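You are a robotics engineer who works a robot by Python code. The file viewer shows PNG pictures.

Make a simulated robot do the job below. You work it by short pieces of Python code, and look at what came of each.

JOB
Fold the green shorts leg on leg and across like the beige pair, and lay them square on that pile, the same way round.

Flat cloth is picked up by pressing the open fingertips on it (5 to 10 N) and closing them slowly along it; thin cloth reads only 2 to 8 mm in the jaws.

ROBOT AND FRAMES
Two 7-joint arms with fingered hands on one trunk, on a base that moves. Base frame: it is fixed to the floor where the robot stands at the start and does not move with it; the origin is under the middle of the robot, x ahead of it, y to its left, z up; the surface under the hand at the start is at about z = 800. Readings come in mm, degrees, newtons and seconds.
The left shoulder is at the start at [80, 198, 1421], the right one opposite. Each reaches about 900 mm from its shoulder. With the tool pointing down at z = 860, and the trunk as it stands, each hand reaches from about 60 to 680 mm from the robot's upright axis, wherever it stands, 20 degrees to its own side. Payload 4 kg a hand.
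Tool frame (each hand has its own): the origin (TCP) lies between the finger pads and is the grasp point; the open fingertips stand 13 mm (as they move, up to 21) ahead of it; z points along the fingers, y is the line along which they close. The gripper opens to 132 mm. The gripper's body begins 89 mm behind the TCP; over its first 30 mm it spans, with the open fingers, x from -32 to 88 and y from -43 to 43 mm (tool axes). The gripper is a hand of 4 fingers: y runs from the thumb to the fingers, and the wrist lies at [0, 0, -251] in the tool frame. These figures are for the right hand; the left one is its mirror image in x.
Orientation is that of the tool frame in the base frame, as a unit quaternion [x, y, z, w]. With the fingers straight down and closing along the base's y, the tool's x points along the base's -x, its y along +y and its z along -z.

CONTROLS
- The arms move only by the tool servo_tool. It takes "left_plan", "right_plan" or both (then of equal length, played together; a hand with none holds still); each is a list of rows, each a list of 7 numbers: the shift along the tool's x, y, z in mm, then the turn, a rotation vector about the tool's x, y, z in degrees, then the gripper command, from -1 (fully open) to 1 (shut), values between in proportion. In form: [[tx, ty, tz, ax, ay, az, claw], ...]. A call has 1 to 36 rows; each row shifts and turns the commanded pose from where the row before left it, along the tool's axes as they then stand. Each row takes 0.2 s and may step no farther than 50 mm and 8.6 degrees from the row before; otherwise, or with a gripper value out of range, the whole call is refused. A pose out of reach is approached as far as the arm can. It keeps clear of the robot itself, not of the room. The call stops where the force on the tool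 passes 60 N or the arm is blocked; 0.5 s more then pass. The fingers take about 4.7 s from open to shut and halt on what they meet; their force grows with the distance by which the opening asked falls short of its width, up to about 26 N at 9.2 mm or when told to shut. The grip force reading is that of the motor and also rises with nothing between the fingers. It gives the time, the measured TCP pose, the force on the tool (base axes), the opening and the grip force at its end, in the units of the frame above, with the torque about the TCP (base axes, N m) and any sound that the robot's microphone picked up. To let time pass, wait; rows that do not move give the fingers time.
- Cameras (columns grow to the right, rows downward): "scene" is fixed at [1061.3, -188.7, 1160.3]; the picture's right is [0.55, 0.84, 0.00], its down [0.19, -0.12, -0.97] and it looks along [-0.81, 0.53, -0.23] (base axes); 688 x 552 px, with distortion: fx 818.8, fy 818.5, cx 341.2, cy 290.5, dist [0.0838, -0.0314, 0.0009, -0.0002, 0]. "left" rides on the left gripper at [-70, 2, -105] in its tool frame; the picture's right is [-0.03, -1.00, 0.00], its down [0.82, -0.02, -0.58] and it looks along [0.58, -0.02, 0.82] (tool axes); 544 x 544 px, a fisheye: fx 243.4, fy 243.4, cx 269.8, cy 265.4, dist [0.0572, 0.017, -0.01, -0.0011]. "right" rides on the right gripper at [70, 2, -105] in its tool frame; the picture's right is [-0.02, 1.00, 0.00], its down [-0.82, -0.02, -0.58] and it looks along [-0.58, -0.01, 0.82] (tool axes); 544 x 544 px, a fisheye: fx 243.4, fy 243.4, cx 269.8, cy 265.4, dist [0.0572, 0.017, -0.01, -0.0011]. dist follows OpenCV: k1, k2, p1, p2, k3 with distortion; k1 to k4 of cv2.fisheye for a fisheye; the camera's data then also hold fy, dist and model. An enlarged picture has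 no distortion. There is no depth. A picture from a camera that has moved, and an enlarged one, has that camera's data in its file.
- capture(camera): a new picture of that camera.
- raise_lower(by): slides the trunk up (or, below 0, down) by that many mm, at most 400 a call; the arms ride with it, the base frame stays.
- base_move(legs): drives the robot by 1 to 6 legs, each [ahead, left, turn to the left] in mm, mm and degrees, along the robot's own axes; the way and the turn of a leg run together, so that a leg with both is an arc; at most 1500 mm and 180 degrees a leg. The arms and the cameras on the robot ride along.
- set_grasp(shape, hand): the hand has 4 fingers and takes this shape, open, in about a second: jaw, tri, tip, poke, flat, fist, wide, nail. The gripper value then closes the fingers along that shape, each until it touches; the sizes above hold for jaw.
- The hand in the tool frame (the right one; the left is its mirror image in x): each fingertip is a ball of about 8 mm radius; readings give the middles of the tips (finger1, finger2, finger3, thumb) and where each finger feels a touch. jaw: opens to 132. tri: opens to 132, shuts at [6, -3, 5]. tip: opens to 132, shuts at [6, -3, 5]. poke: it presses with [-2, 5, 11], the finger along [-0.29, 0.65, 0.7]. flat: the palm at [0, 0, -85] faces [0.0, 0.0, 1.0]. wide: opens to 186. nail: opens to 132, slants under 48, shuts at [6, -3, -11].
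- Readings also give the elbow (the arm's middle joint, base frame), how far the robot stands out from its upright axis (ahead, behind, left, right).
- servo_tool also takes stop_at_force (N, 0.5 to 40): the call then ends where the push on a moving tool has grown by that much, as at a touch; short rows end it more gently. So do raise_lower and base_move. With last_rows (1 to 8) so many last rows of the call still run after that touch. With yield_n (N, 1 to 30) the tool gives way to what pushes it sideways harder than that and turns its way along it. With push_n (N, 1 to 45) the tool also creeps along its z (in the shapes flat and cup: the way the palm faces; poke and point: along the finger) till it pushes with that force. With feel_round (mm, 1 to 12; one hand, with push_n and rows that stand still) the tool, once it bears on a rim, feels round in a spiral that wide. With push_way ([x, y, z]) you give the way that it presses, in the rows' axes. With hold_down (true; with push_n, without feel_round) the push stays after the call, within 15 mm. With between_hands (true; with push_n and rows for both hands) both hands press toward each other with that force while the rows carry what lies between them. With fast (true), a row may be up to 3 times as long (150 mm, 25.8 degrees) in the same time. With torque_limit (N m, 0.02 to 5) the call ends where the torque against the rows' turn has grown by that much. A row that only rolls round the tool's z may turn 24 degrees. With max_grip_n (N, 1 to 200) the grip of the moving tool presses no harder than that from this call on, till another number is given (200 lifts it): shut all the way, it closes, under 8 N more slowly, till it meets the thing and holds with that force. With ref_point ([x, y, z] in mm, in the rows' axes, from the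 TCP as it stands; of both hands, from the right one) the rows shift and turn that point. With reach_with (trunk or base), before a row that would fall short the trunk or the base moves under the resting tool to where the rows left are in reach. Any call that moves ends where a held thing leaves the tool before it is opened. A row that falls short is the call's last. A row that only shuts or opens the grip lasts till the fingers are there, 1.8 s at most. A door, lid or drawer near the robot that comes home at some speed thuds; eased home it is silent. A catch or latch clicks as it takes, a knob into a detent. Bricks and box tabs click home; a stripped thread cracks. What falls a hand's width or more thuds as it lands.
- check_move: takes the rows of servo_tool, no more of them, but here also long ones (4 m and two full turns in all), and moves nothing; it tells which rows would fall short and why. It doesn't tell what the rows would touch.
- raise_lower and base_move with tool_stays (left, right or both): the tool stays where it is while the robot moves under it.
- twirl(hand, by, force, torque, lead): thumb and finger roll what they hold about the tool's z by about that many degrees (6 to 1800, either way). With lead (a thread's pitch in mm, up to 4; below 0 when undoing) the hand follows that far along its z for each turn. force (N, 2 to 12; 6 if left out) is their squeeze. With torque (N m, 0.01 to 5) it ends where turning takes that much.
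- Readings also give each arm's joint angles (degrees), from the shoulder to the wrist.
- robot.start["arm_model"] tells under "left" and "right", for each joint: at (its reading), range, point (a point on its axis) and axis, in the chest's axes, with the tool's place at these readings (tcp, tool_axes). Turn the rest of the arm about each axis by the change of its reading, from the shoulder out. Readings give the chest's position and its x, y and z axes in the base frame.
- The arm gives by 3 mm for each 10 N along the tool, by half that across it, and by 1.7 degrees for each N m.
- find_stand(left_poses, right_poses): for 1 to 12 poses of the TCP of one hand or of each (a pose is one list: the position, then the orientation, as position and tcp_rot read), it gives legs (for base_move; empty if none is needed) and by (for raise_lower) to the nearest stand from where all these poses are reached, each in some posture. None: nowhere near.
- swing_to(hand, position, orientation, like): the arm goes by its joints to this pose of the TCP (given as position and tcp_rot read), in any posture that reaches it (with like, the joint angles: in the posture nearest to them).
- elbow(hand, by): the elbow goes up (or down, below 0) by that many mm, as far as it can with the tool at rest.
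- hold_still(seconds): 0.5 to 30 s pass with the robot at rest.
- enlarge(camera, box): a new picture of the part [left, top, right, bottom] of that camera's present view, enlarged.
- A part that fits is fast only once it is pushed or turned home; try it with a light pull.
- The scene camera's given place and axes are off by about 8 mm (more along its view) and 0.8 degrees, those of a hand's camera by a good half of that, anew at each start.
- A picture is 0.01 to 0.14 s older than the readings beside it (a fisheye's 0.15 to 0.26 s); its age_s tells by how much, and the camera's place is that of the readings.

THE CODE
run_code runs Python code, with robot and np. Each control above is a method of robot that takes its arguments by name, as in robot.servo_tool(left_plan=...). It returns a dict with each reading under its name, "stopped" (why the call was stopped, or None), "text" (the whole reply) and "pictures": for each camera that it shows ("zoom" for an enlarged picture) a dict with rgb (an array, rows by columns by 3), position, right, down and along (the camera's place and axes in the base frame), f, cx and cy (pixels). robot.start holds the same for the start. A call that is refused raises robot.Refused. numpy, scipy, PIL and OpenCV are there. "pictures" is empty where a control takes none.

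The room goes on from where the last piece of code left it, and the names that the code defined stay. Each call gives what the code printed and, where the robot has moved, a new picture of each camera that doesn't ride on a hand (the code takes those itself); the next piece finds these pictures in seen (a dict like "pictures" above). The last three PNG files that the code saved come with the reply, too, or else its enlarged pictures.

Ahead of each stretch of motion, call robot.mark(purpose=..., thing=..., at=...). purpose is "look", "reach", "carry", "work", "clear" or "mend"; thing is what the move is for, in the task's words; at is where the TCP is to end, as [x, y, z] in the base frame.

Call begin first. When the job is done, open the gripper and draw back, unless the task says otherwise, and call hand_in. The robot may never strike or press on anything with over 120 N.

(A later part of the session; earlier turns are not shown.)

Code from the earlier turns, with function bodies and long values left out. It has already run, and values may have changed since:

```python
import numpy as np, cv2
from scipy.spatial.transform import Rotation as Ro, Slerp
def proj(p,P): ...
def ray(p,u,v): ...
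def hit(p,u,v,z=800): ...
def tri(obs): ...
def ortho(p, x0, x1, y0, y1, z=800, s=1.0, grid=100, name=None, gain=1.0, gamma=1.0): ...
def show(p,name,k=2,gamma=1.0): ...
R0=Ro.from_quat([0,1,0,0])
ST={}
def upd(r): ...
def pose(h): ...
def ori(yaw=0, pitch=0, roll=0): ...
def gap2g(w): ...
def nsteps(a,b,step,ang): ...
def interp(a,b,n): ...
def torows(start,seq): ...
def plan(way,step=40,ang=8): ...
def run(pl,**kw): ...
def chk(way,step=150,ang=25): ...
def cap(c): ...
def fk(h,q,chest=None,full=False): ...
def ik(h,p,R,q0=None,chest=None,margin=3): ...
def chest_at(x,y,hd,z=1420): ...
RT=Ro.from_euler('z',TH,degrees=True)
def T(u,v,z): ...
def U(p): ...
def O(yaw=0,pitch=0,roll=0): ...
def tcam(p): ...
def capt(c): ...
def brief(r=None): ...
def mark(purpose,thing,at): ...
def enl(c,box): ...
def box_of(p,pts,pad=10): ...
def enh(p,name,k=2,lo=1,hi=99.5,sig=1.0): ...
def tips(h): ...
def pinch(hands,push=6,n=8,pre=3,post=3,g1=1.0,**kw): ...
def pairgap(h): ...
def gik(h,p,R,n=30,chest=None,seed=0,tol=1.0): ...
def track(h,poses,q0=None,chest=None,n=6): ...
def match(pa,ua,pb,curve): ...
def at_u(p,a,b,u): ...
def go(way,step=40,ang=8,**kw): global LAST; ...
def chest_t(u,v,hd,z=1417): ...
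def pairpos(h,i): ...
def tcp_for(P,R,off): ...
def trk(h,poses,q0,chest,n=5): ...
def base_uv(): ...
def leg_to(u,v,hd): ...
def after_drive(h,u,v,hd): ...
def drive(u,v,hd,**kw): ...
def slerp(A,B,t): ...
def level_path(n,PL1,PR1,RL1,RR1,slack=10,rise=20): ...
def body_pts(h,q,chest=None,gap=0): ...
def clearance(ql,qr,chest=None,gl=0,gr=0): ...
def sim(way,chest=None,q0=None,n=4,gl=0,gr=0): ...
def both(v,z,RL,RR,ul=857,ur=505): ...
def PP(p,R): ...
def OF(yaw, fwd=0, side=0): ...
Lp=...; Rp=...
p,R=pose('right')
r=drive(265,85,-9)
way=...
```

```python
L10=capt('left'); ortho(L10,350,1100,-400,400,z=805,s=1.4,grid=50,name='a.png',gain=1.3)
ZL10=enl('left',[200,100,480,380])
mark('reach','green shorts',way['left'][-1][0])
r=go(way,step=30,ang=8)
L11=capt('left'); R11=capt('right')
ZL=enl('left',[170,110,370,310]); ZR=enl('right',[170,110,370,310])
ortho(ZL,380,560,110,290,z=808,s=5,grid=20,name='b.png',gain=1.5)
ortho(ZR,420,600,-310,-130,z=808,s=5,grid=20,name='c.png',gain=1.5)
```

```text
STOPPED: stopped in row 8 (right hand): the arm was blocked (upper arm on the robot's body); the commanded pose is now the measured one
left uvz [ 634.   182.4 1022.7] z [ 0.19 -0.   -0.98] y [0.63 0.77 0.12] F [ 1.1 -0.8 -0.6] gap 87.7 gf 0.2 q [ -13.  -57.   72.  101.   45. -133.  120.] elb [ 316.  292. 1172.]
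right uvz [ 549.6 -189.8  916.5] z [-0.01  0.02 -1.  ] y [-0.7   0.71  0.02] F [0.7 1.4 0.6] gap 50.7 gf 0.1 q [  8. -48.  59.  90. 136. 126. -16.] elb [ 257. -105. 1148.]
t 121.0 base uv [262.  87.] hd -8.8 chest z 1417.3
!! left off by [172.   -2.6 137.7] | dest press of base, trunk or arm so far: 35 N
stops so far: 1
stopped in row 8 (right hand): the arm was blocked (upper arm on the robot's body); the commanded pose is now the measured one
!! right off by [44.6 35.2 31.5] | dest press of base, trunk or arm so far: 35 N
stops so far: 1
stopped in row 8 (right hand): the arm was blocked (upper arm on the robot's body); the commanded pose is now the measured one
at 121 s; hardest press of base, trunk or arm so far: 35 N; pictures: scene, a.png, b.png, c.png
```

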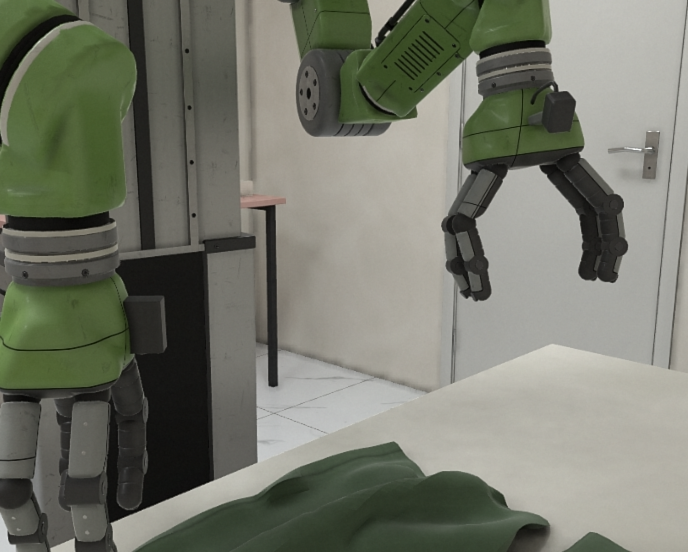

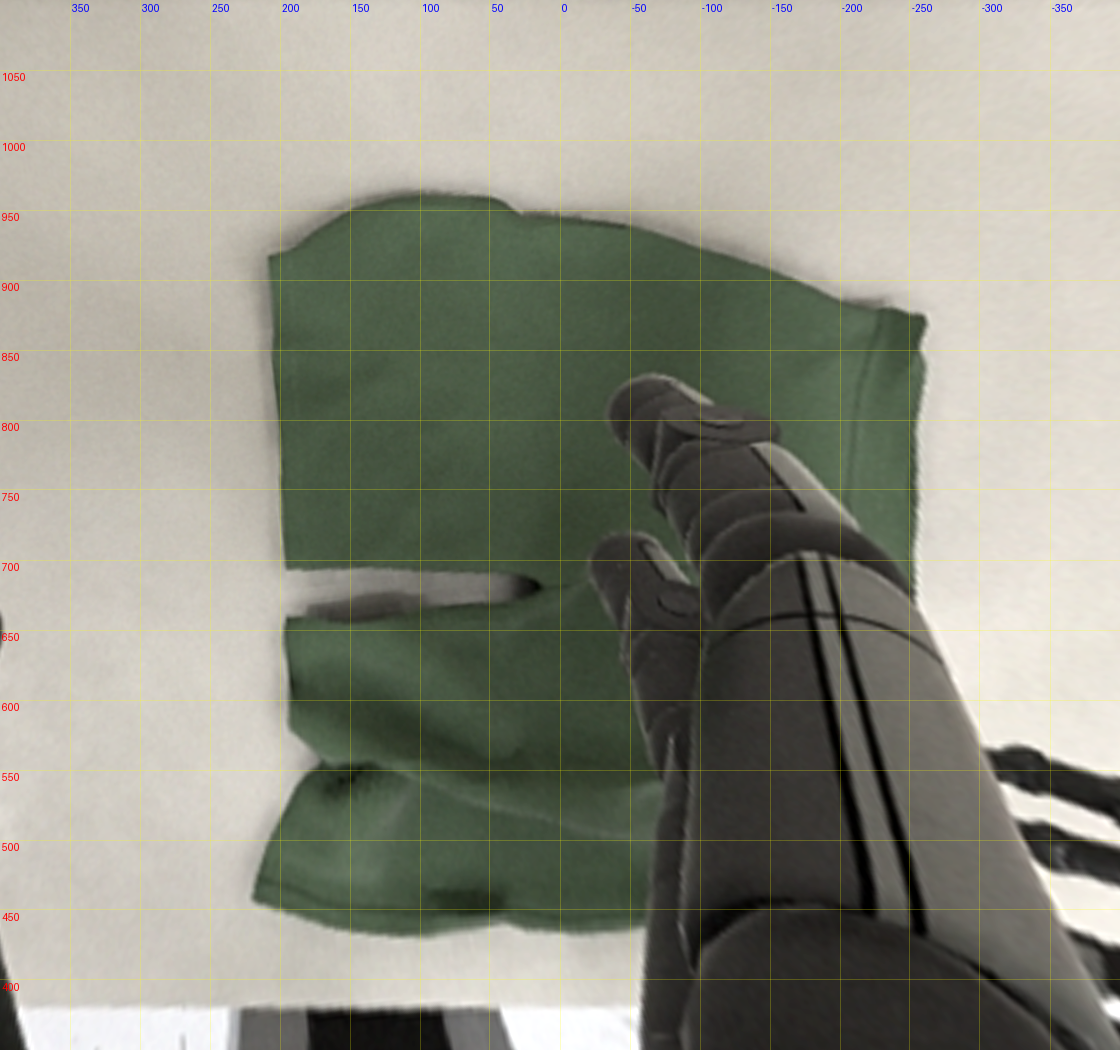

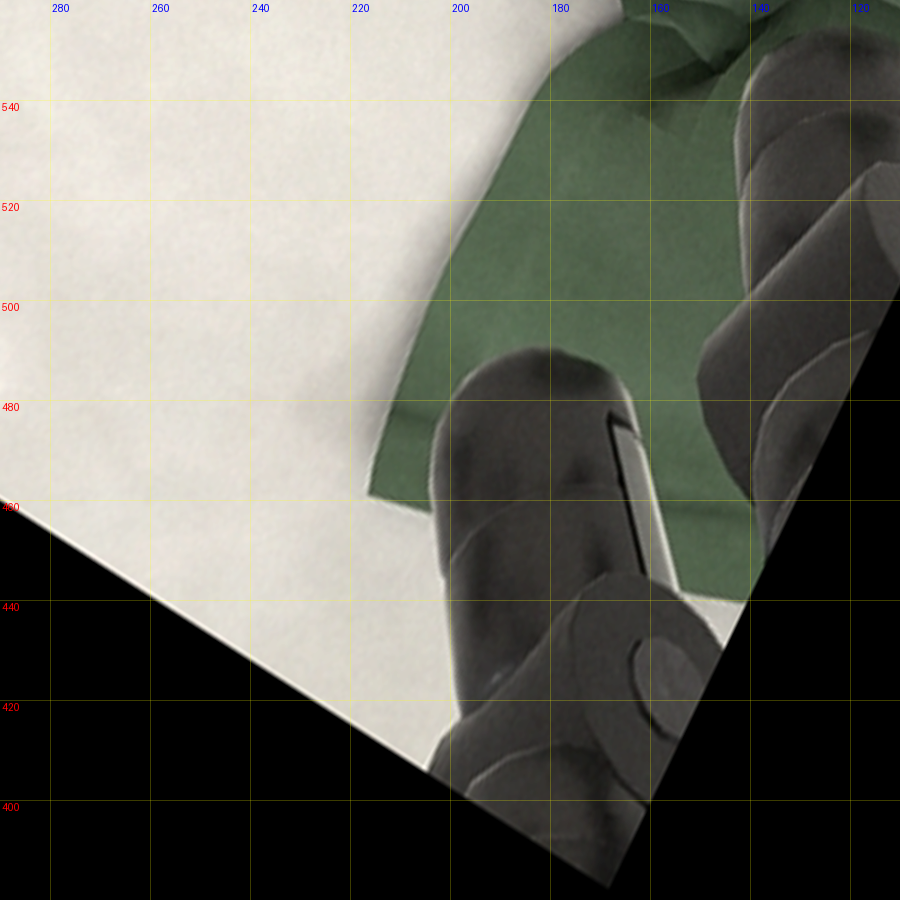

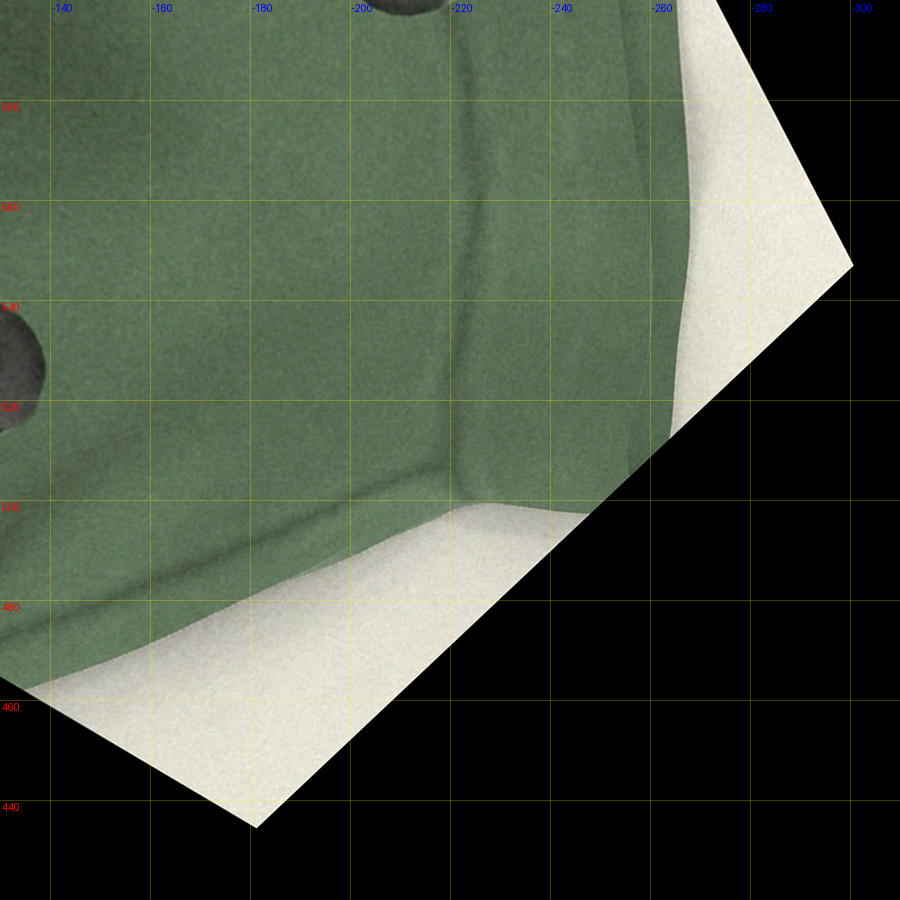

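```python
def j3(h,q):
    pts=fk(h,q,(np.zeros(3),np.eye(3)),True)[2]; return np.round(pts[2]),np.round(pts[3])
print('touch',j3('right',ST['right_joint angles'])); print('ok',j3('right',[-1,-52,80,91,132,146,25]))
ch=chest_t(175,38,-11,1417)
q0={h:ik(h,*pose(h),None,ch)[0] for h in('left','right')}
way={'left':[(T(462,185,885),OF(-100),gap2g(50))],'right':[(T(508,-232,885),OF(90),gap2g(50))]}
q=sim(way,chest=ch,q0=q0); print(j3('left',q['left']),j3('right',q['right']))
mark('mend','green shorts',pose('right')[0])
r=drive(175,38,-11,tool_stays='both')
print(j3('left',ST['left_joint angles']),j3('right',ST['right_joint angles']))
print(r['text'].split('chest axes')[1])
```

```text
touch (array([ -45., -181., -112.]), array([  22., -190., -270.]))
ok (array([ -54., -201., -103.]), array([  57., -199., -235.]))
0 {'left': ([1, -51, 39, 108, 40, -118, 40], (0, 0)), 'right': ([1, -37, 57, 76, 140, 119, -52], (0, 0))} clear (263, 27, 23)
(array([ -52.,  194., -105.]), array([ -52.,  195., -277.])) (array([ -23., -197., -134.]), array([  69., -198., -279.]))
left uvz [ 633.7  183.2 1021.9] z [ 0.19 -0.   -0.98] y [0.63 0.77 0.12] F [ 0.7 -0.8  0.5] gap 87.7 gf 0.0 q [   5.  -42.   72.   86.   49. -134.  106.] elb [ 298.  215. 1166.]
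right uvz [ 549.3 -188.8  916. ] z [-0.01  0.02 -1.  ] y [-0.7   0.71  0.02] F [-1.1  2.6  1.4] gap 50.7 gf 0.1 q [ -7. -29.  56.  75. 135. 129.  -5.] elb [ 245. -173. 1138.]
t 123.9 base uv [179.  35.] hd -11.6 chest z 1417.1
(array([ -33.,  187., -125.]), array([  83.,  197., -251.])) (array([  -1., -209., -147.]), array([ 107., -195., -279.]))
: [[0.9994, 0.0351, -0.0013], [-0.0351, 0.9994, -0.0006], [0.0013, 0.0007, 1.0]]
hardest press of base, trunk or arm so far: 35 N
stops so far: 1
at 124 s; hardest press of base, trunk or arm so far: 35 N; pictures: scene
```

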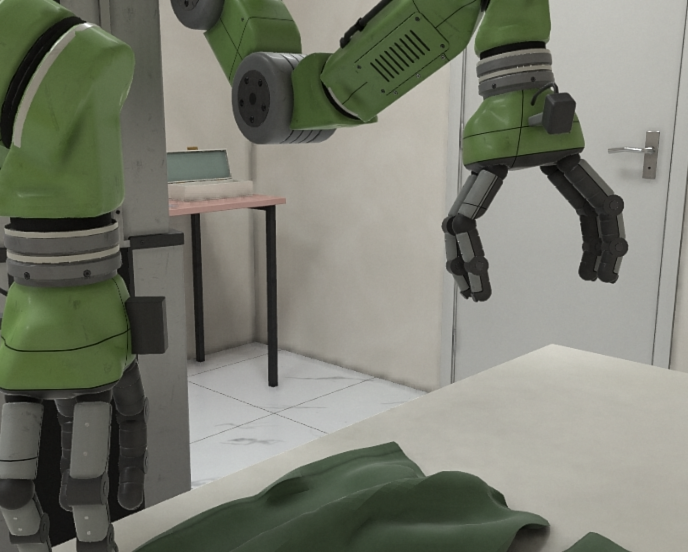

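```python
mark('reach','green shorts',after_drive('left',140,56,-11.6))
r=drive(140,56,-11.6)
way={'left':[(T(520,185,940),OF(-75,4),gap2g(60)),(T(462,185,880),OF(-102),gap2g(50))],'right':[(T(510,-200,898),OF(68),gap2g(50)),(T(508,-232,880),OF(90),gap2g(50))]}
for i in (1,2):
    q=sim({h:way[h][:i] for h in way}); print(j3('left',q['left']),j3('right',q['right']))
t=robot.check_move(**plan(way,25,7))['text']; print(t.split('\n')[0])
if 'every row' in t:
    mark('reach','green shorts',way['left'][-1][0])
    r=go(way,step=25,ang=7); print(j3('left',ST['left_joint angles']),j3('right',ST['right_joint angles']))
    ZL=enl('left',[170,110,370,310]); ZR=enl('right',[170,110,370,310])
    ortho(ZL,380,560,110,290,z=808,s=5,grid=20,name='b.png',gain=1.5)
    ortho(ZR,420,600,-310,-130,z=808,s=5,grid=20,name='c.png',gain=1.5)
```

```text
left uvz [ 590.1  205.8 1023.6] z [ 0.19 -0.   -0.98] y [0.63 0.77 0.12] F [ 1.   0.7 -0.5] gap 87.7 gf 0.0 q [   5.  -42.   72.   86.   49. -134.  106.] elb [ 258.  237. 1166.]
right uvz [ 506.2 -166.5  917.9] z [-0.01  0.02 -1.  ] y [-0.7   0.71  0.02] F [-0.8  1.9  0.3] gap 50.7 gf 0.0 q [ -7. -29.  56.  75. 135. 129.  -5.] elb [ 205. -152. 1138.]
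t 125.4 base uv [139.  60.] hd -11.3 chest z 1417.3
0 {'left': ([-1, -46, 59, 91, 44, -126, 72], (0, 0)), 'right': ([-3, -29, 58, 68, 138, 121, -28], (0, 0))} clear (238, 27, 23)
(array([ -42.,  199., -116.]), array([  31.,  198., -272.])) (array([  -3., -203., -147.]), array([ 110., -197., -276.]))
0 {'left': ([-1, -46, 59, 91, 44, -126, 72], (0, 0)), 'right': ([-3, -29, 58, 68, 138, 121, -28], (0, 0))} clear (238, 27, 23)
1 {'left': ([-3, -49, 49, 95, 39, -117, 42], (0, 0)), 'right': ([3, -28, 59, 63, 142, 116, -52], (0, 0))} clear (247, 27, 23)
(array([ -48.,  203., -110.]), array([ -12.,  202., -278.])) (array([  -0., -194., -148.]), array([ 117., -200., -273.]))
every row is in reach
left uvz [465.  183.2 879. ] z [-0.01  0.   -1.  ] y [ 0.98 -0.21 -0.01] F [0.5 0.7 0.2] gap 48.3 gf 0.1 q [  -3.  -48.   47.   96.   40. -119.   42.] elb [ 168.  259. 1136.]
right uvz [ 511.1 -233.1  877.9] z [-0.  0. -1.] y [-1.  0.  0.] F [-0.7  1.9  1.5] gap 50.7 gf 0.1 q [  3. -27.  56.  67. 141. 117. -53.] elb [ 213. -159. 1137.]
t 128.0 base uv [139.  60.] hd -11.3 chest z 1417.3
(array([ -45.,  204., -113.]), array([ -10.,  202., -281.])) (array([   3., -195., -150.]), array([ 115., -200., -280.]))
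at 128 s; hardest press of base, trunk or arm so far: 35 N; pictures: scene, b.png, c.png
```

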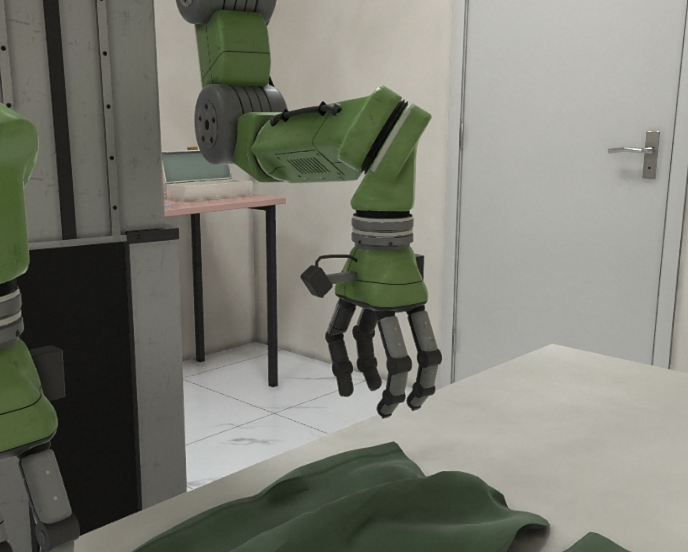

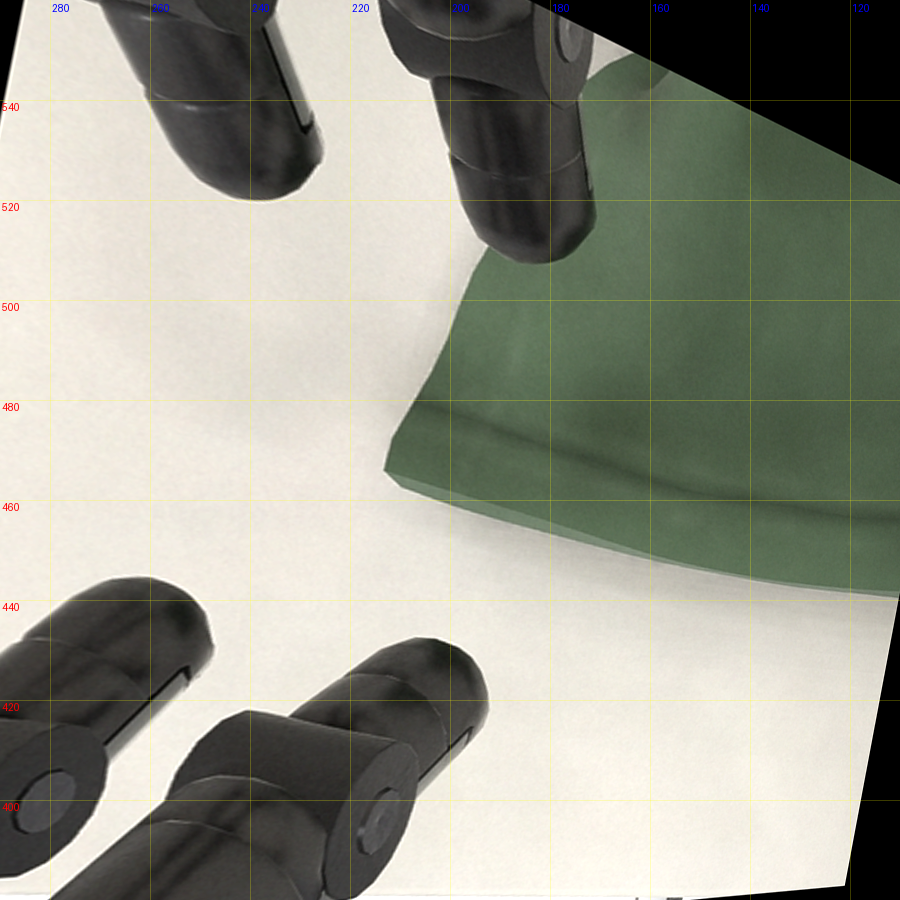

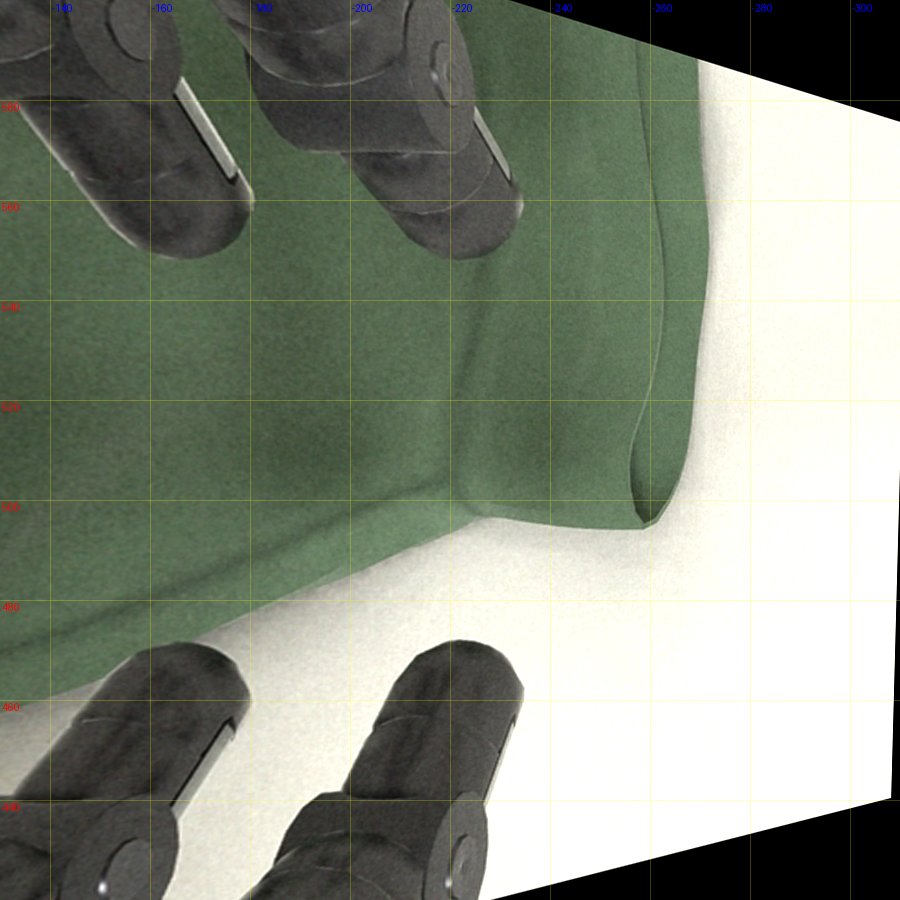

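```python
way={'left':[(T(459.5,179,845),OF(-107),gap2g(44)),(T(459.5,179,819),OF(-107),gap2g(44))],'right':[(T(502,-228,845),OF(93),gap2g(44)),(T(502,-228,819),OF(93),gap2g(44))]}
mark('reach','green shorts',way['left'][-1][0])
r=go(way,step=[14,7],ang=5)
mark('work','green shorts',way['left'][-1][0])
r=pinch(['left','right'],pre=5,n=8,post=2); print(pairgap('left'),pairgap('right'))
ZL=enl('left',[170,150,370,350]); ZR=enl('right',[170,150,370,350]); show(ZL,'a.png',2,0.6); show(ZR,'b.png',2,0.6)
```

```text
left uvz [460.3 179.2 819.3] z [ 0.01 -0.   -1.  ] y [ 0.96 -0.29  0.01] F [ 0.3  0.3 -0.8] gap 43.4 gf 0.1 q [  -4.  -43.   38.   91.   33. -105.   32.] elb [ 167.  262. 1124.]
right uvz [ 501.9 -227.7  819. ] z [-0. -0. -1.] y [-1.   -0.06  0.  ] F [-1.1  1.8  0.7] gap 43.7 gf 0.2 q [  2. -24.  47.  64. 147. 105. -50.] elb [ 206. -157. 1123.]
t 129.9 base uv [139.  60.] hd -11.3 chest z 1417.3
left uvz [459.9 179.2 812.3] z [ 0.01 -0.   -1.  ] y [ 0.96 -0.29  0.01] F [0.7 0.2 6.7] gap 10.2 gf 25.3 q [  -4.  -42.   37.   90.   32. -103.   31.] elb [ 168.  261. 1123.]
right uvz [ 502.6 -228.2  813.7] z [ 0.01 -0.   -1.  ] y [-1.   -0.06 -0.01] F [1.4 1.6 5.6] gap 10.0 gf 26.0 q [  2. -23.  46.  64. 147. 104. -49.] elb [ 207. -158. 1122.]
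t 135.0 base uv [139.  60.] hd -11.3 chest z 1417.4
left [[-17.8, 6.8, 1.6], [18.6, 6.1, 2.1], [18.6, -8.4, 2.8], [-18.1, -8.0, 3.7]] {'left_touch': [None, None, None, [-19.8, -9.4, 12.4]]}
right [[18.1, 8.7, 2.8], [-17.4, 8.0, 3.2], [-17.9, -7.0, 2.6], [19.1, -9.2, 3.0]] {'left_touch': [None, None, None, [-19.8, -9.4, 12.4]]}
[14.8 14.5] [17.9 15. ]
at 135 s; hardest press of base, trunk or arm so far: 35 N; pictures: scene, a.png, b.png
```

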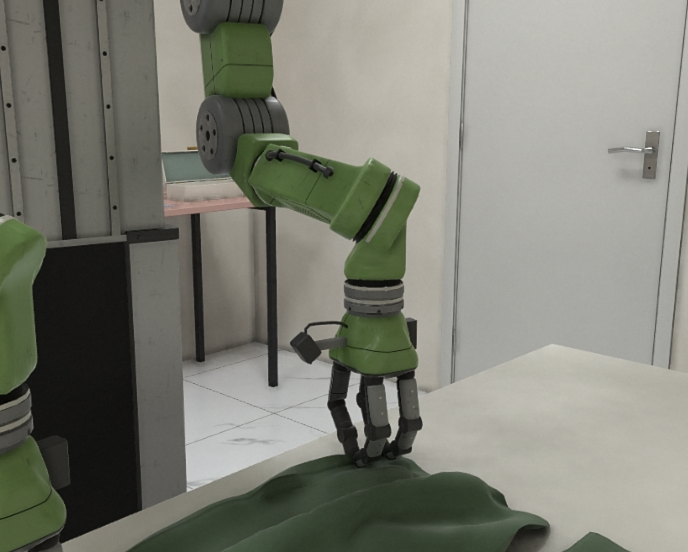

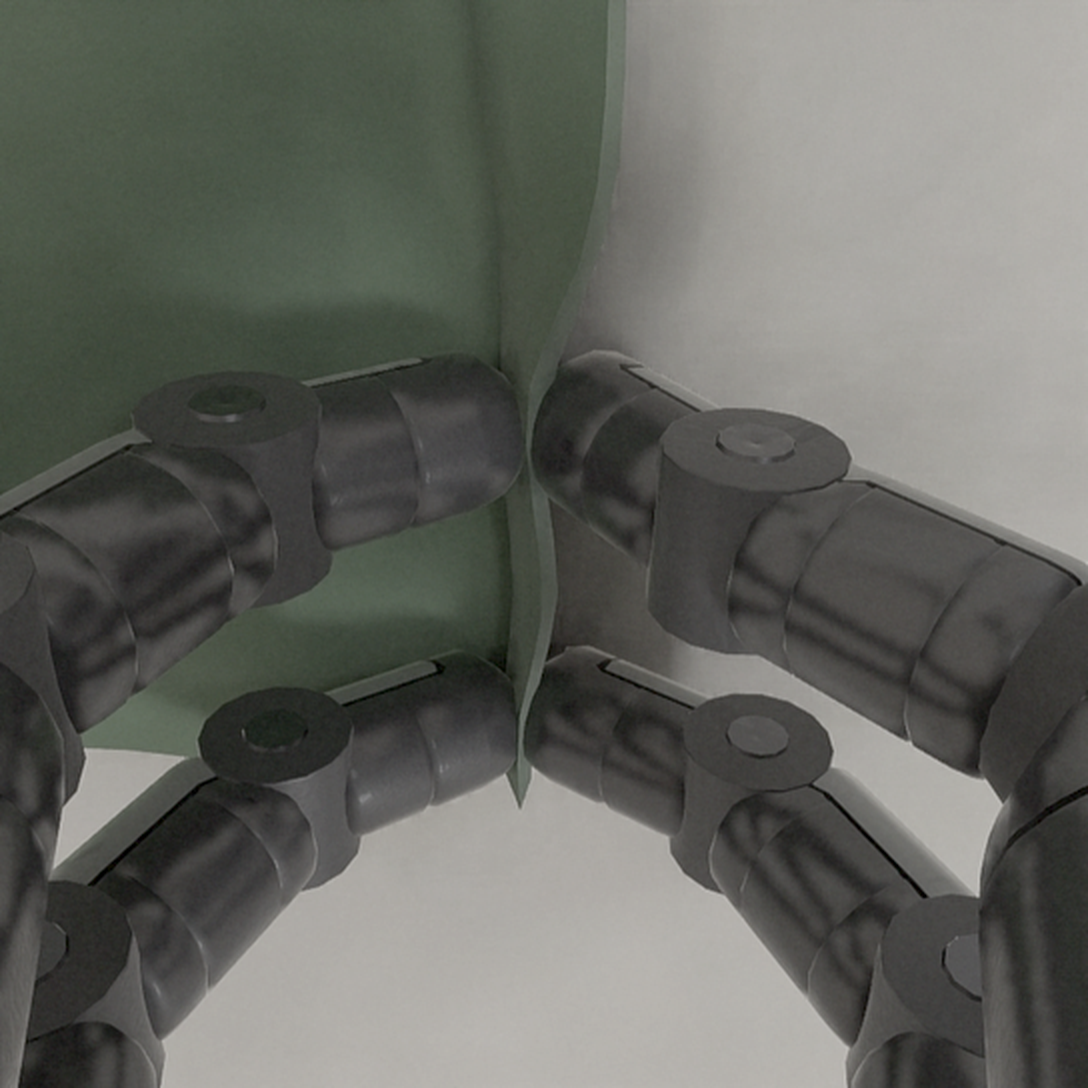

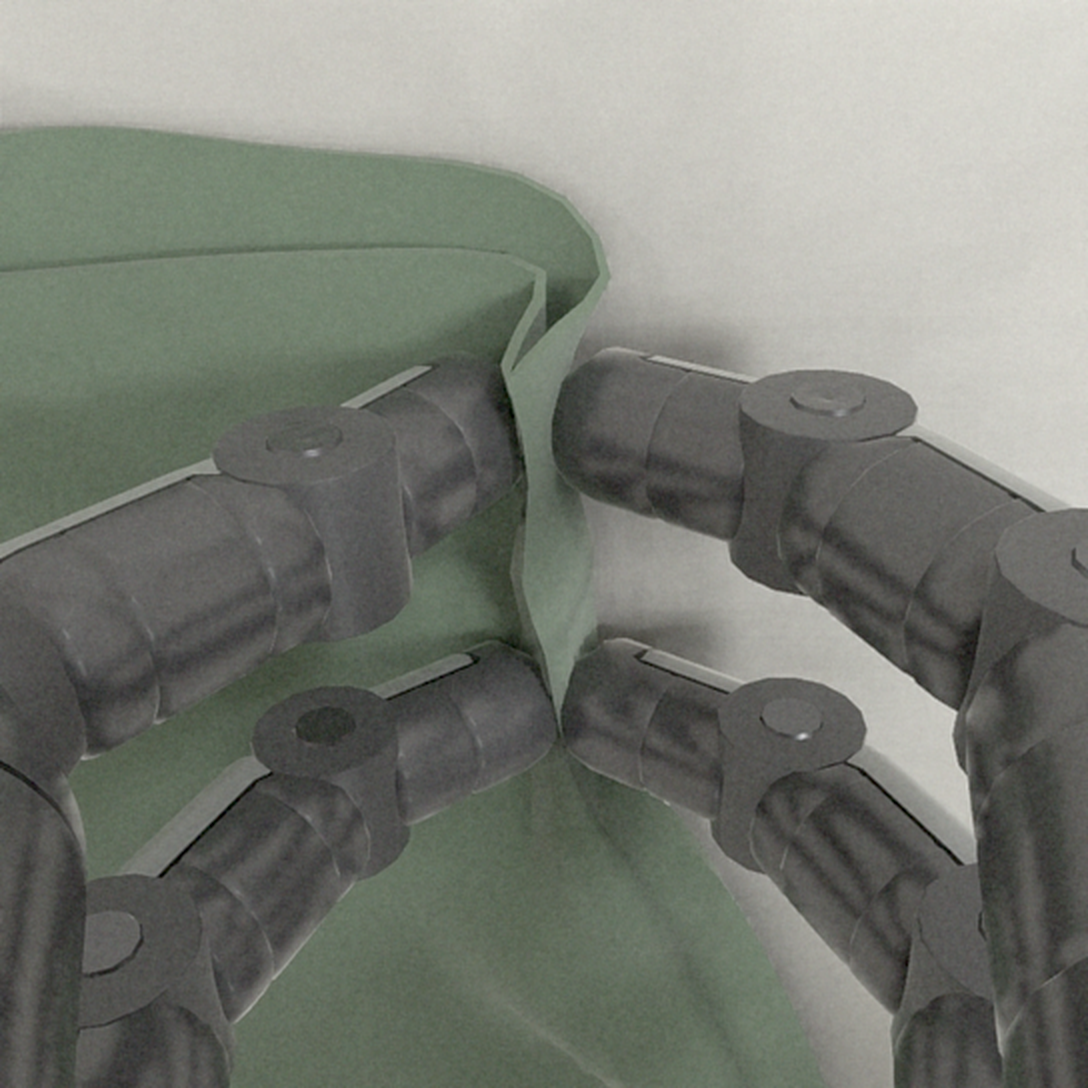

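```python
way={'left':[(T(464,179,850),OF(-106),1),(T(535,179,960),OF(-97,3,5),1),(T(625,180,1068),OF(-90,8,8),1)],
     'right':[(T(510,-228,838),OF(93),1),(T(562,-228,898),OF(91),1),(T(625,-228,962),OF(90,3,3),1)]}
t=robot.check_move(**plan(way,[12,22,22],5))['text']; print(t.split('\n')[0])
if 'every row' in t:
    mark('work','green shorts',way['left'][-1][0])
    r=go(way,step=[12,22,22],ang=5); print(pairgap('left'),pairgap('right'))
    L12=capt('left'); R12=capt('right'); show(L12,'a.png',1.6,0.7); show(R12,'b.png',1.6,0.7)
```

```text
every row is in reach
left uvz [ 625.6  178.7 1064.6] z [ 0.13  0.14 -0.98] y [ 0.99 -0.    0.13] F [ 1.7 -1.2 -1.7] gap 10.0 gf 25.8 q [  -4.  -32.   81.   70.   50. -149.   72.] elb [ 315.  220. 1196.]
right uvz [ 625.6 -228.9  958.1] z [ 0.05  0.06 -1.  ] y [-1.   -0.   -0.05] F [-1.4  2.9 -0.5] gap 10.0 gf 25.7 q [  1.  -4.  53.  55. 138. 128. -57.] elb [ 313. -179. 1171.]
t 139.0 base uv [139.  60.] hd -11.3 chest z 1420.9
[14.8 14.5] [18.1 15. ]
at 139 s; hardest press of base, trunk or arm so far: 35 N; pictures: scene, a.png, b.png
```

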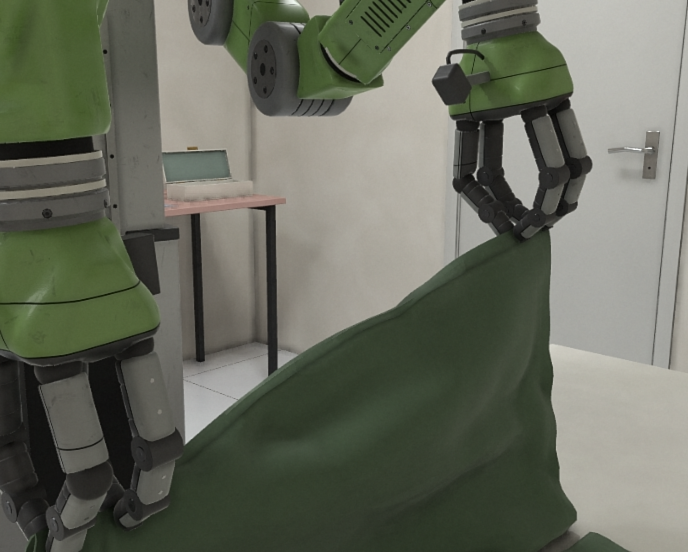

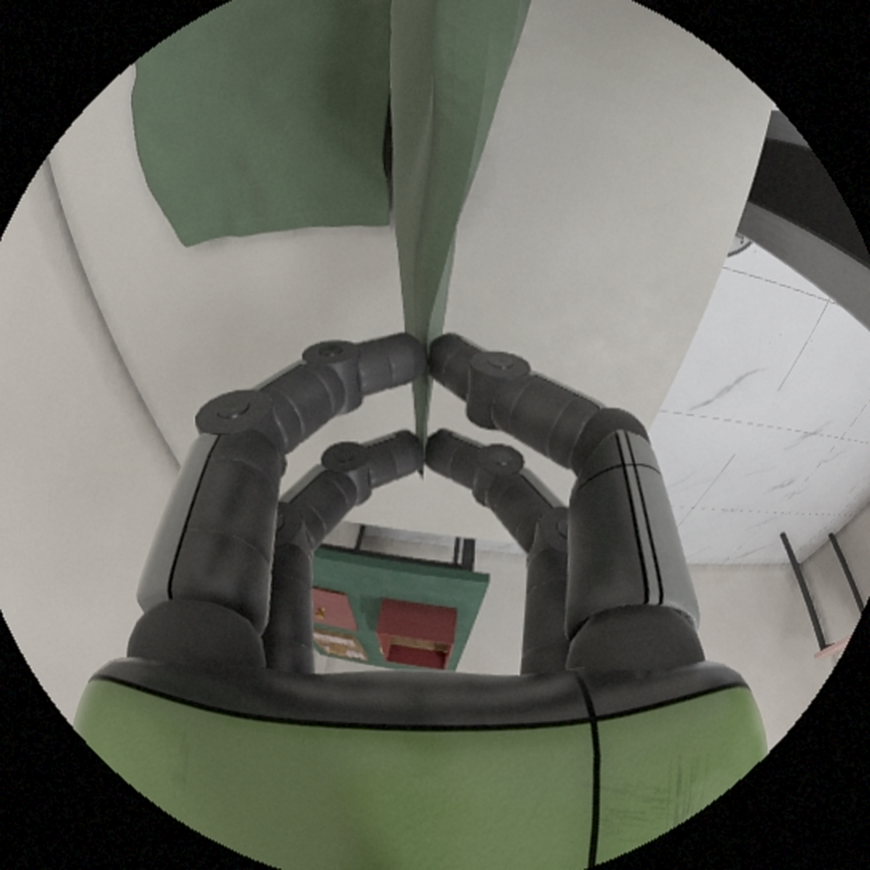

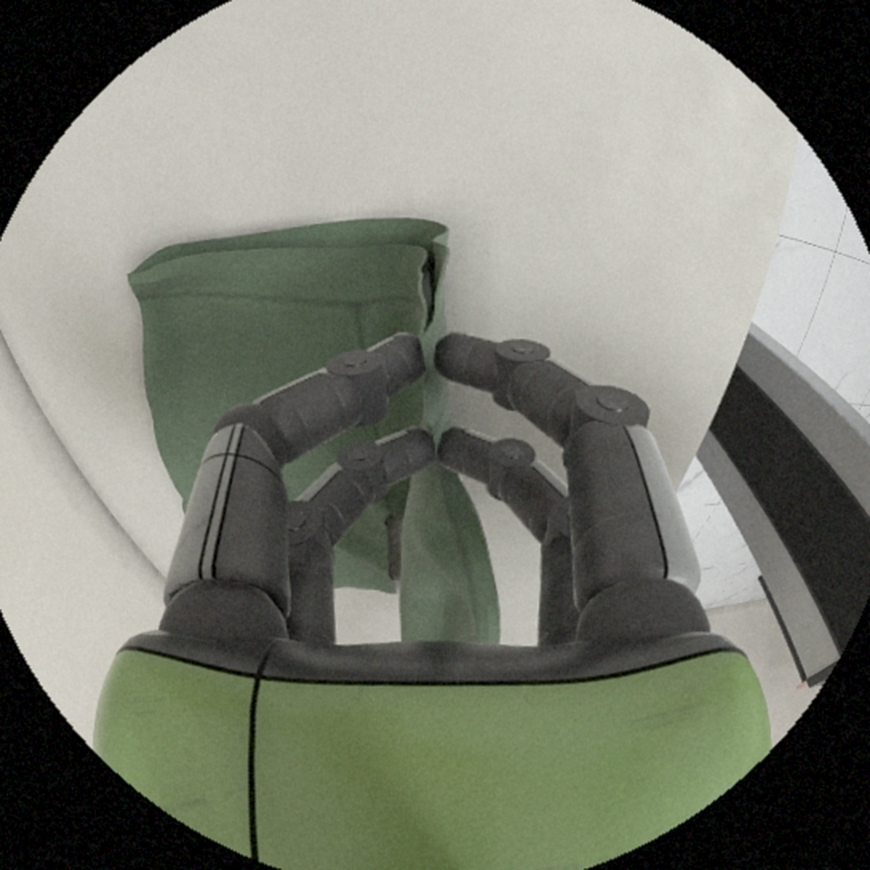

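```python
u0,v0,h0=base_uv()
mark('work','green shorts',after_drive('left',u0+138,v0,h0))
r=drive(u0+138,v0,h0); print(pairgap('left'),pairgap('right'))
L13=capt('left'); R13=capt('right')
ortho(L13,620,1020,-100,300,z=806,s=2.4,grid=20,name='a.png',gain=1.4)
ortho(R13,620,1020,-330,70,z=806,s=2.4,grid=20,name='b.png',gain=1.4)
```

```text
left uvz [ 766.   177.4 1064. ] z [ 0.13  0.14 -0.98] y [ 0.99 -0.01  0.13] F [ 0.8  0.2 -1.1] gap 10.0 gf 26.4 q [  -4.  -32.   81.   70.   50. -149.   72.] elb [ 455.  219. 1196.]
right uvz [ 764.8 -230.1  957.5] z [ 0.05  0.06 -1.  ] y [-1.    0.   -0.05] F [-1.5  2.7 -0.6] gap 10.0 gf 26.3 q [  1.  -4.  53.  55. 138. 128. -57.] elb [ 452. -180. 1170.]
t 141.4 base uv [274.  58.] hd -11.3 chest z 1420.9
[14.8 14.5] [18.1 15. ]
at 142 s; hardest press of base, trunk or arm so far: 35 N; pictures: scene, a.png, b.png
```

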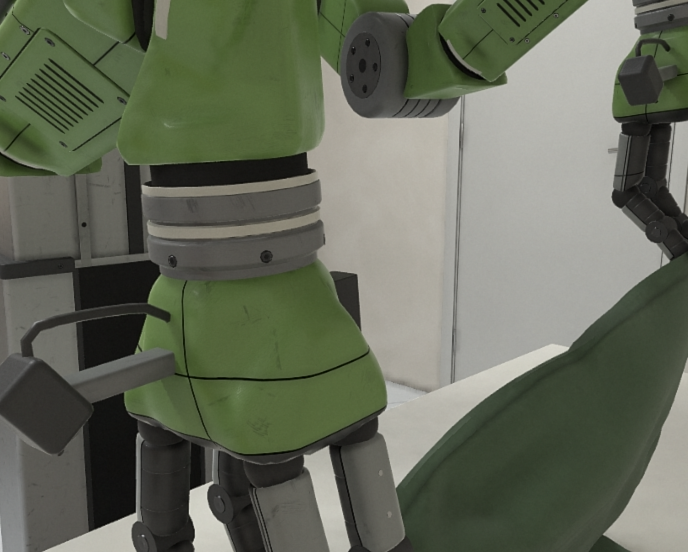

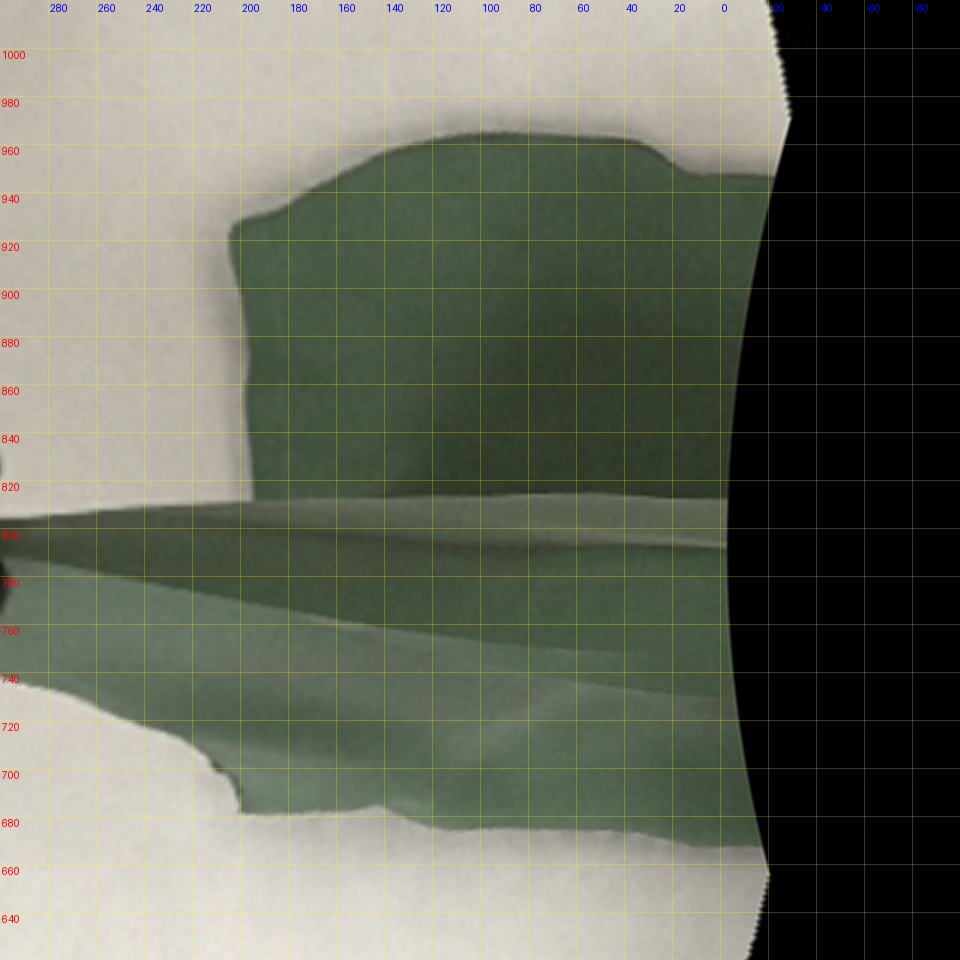

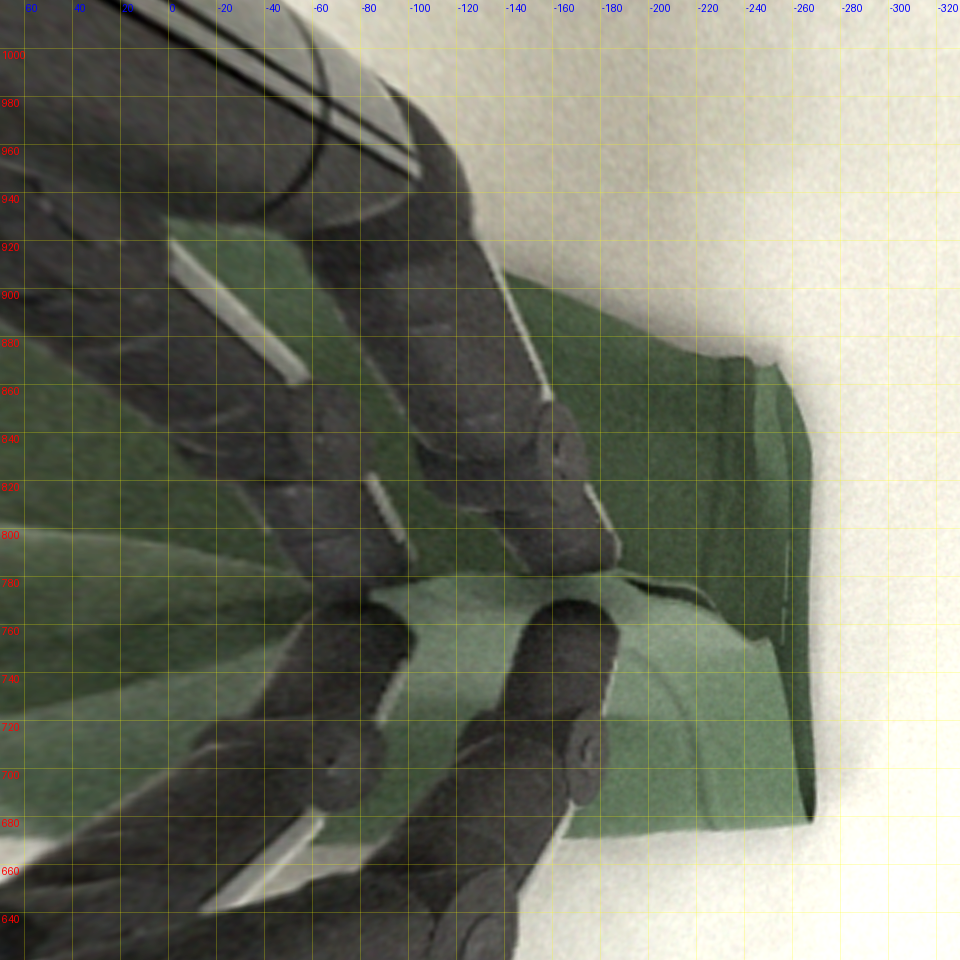

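```python
way={'left':[(T(868,179,965),OF(-95,5,5),1),(T(945,179,858),OF(-99,2,0),1)],
     'right':[(T(815,-229,905),OF(88,2,2),1),(T(850,-229,850),OF(87,0,0),1)]}
t=robot.check_move(**plan(way,20,5))['text']; print(t.split('\n')[0])
if 'every row' in t:
    mark('work','green shorts',T(953,179,830))
    r=go(way,step=20,ang=5); print(pairgap('left'),pairgap('right'))
    L13=capt('left'); R13=capt('right')
    ortho(L13,760,1040,20,300,z=810,s=3.4,grid=20,name='a.png',gain=1.4)
    ortho(R13,660,940,-340,-60,z=810,s=3.4,grid=20,name='b.png',gain=1.4)
    show(R13,'c.png',1.8,0.7)
```

```text
every row is in reach
left uvz [944.  178.9 858.6] z [ 0.04  0.01 -1.  ] y [ 0.99 -0.15  0.04] F [ 0.3 -0.5 -1. ] gap 10.0 gf 25.9 q [  5.  34.  17.  29.  27. -92.  25.] elb [ 637.  210. 1203.]
right uvz [ 850.  -228.8  849.7] z [ 0. -0. -1.] y [-1.    0.05 -0.  ] F [-0.6  2.9 -1.1] gap 9.9 gf 26.0 q [ -3.  33.  16.  30. 152.  94. -33.] elb [ 555. -186. 1198.]
t 146.4 base uv [274.  59.] hd -11.3 chest z 1420.9
[14.2 14.5] [18.1 15. ]
at 147 s; hardest press of base, trunk or arm so far: 35 N; pictures: scene, a.png, b.png, c.png
```

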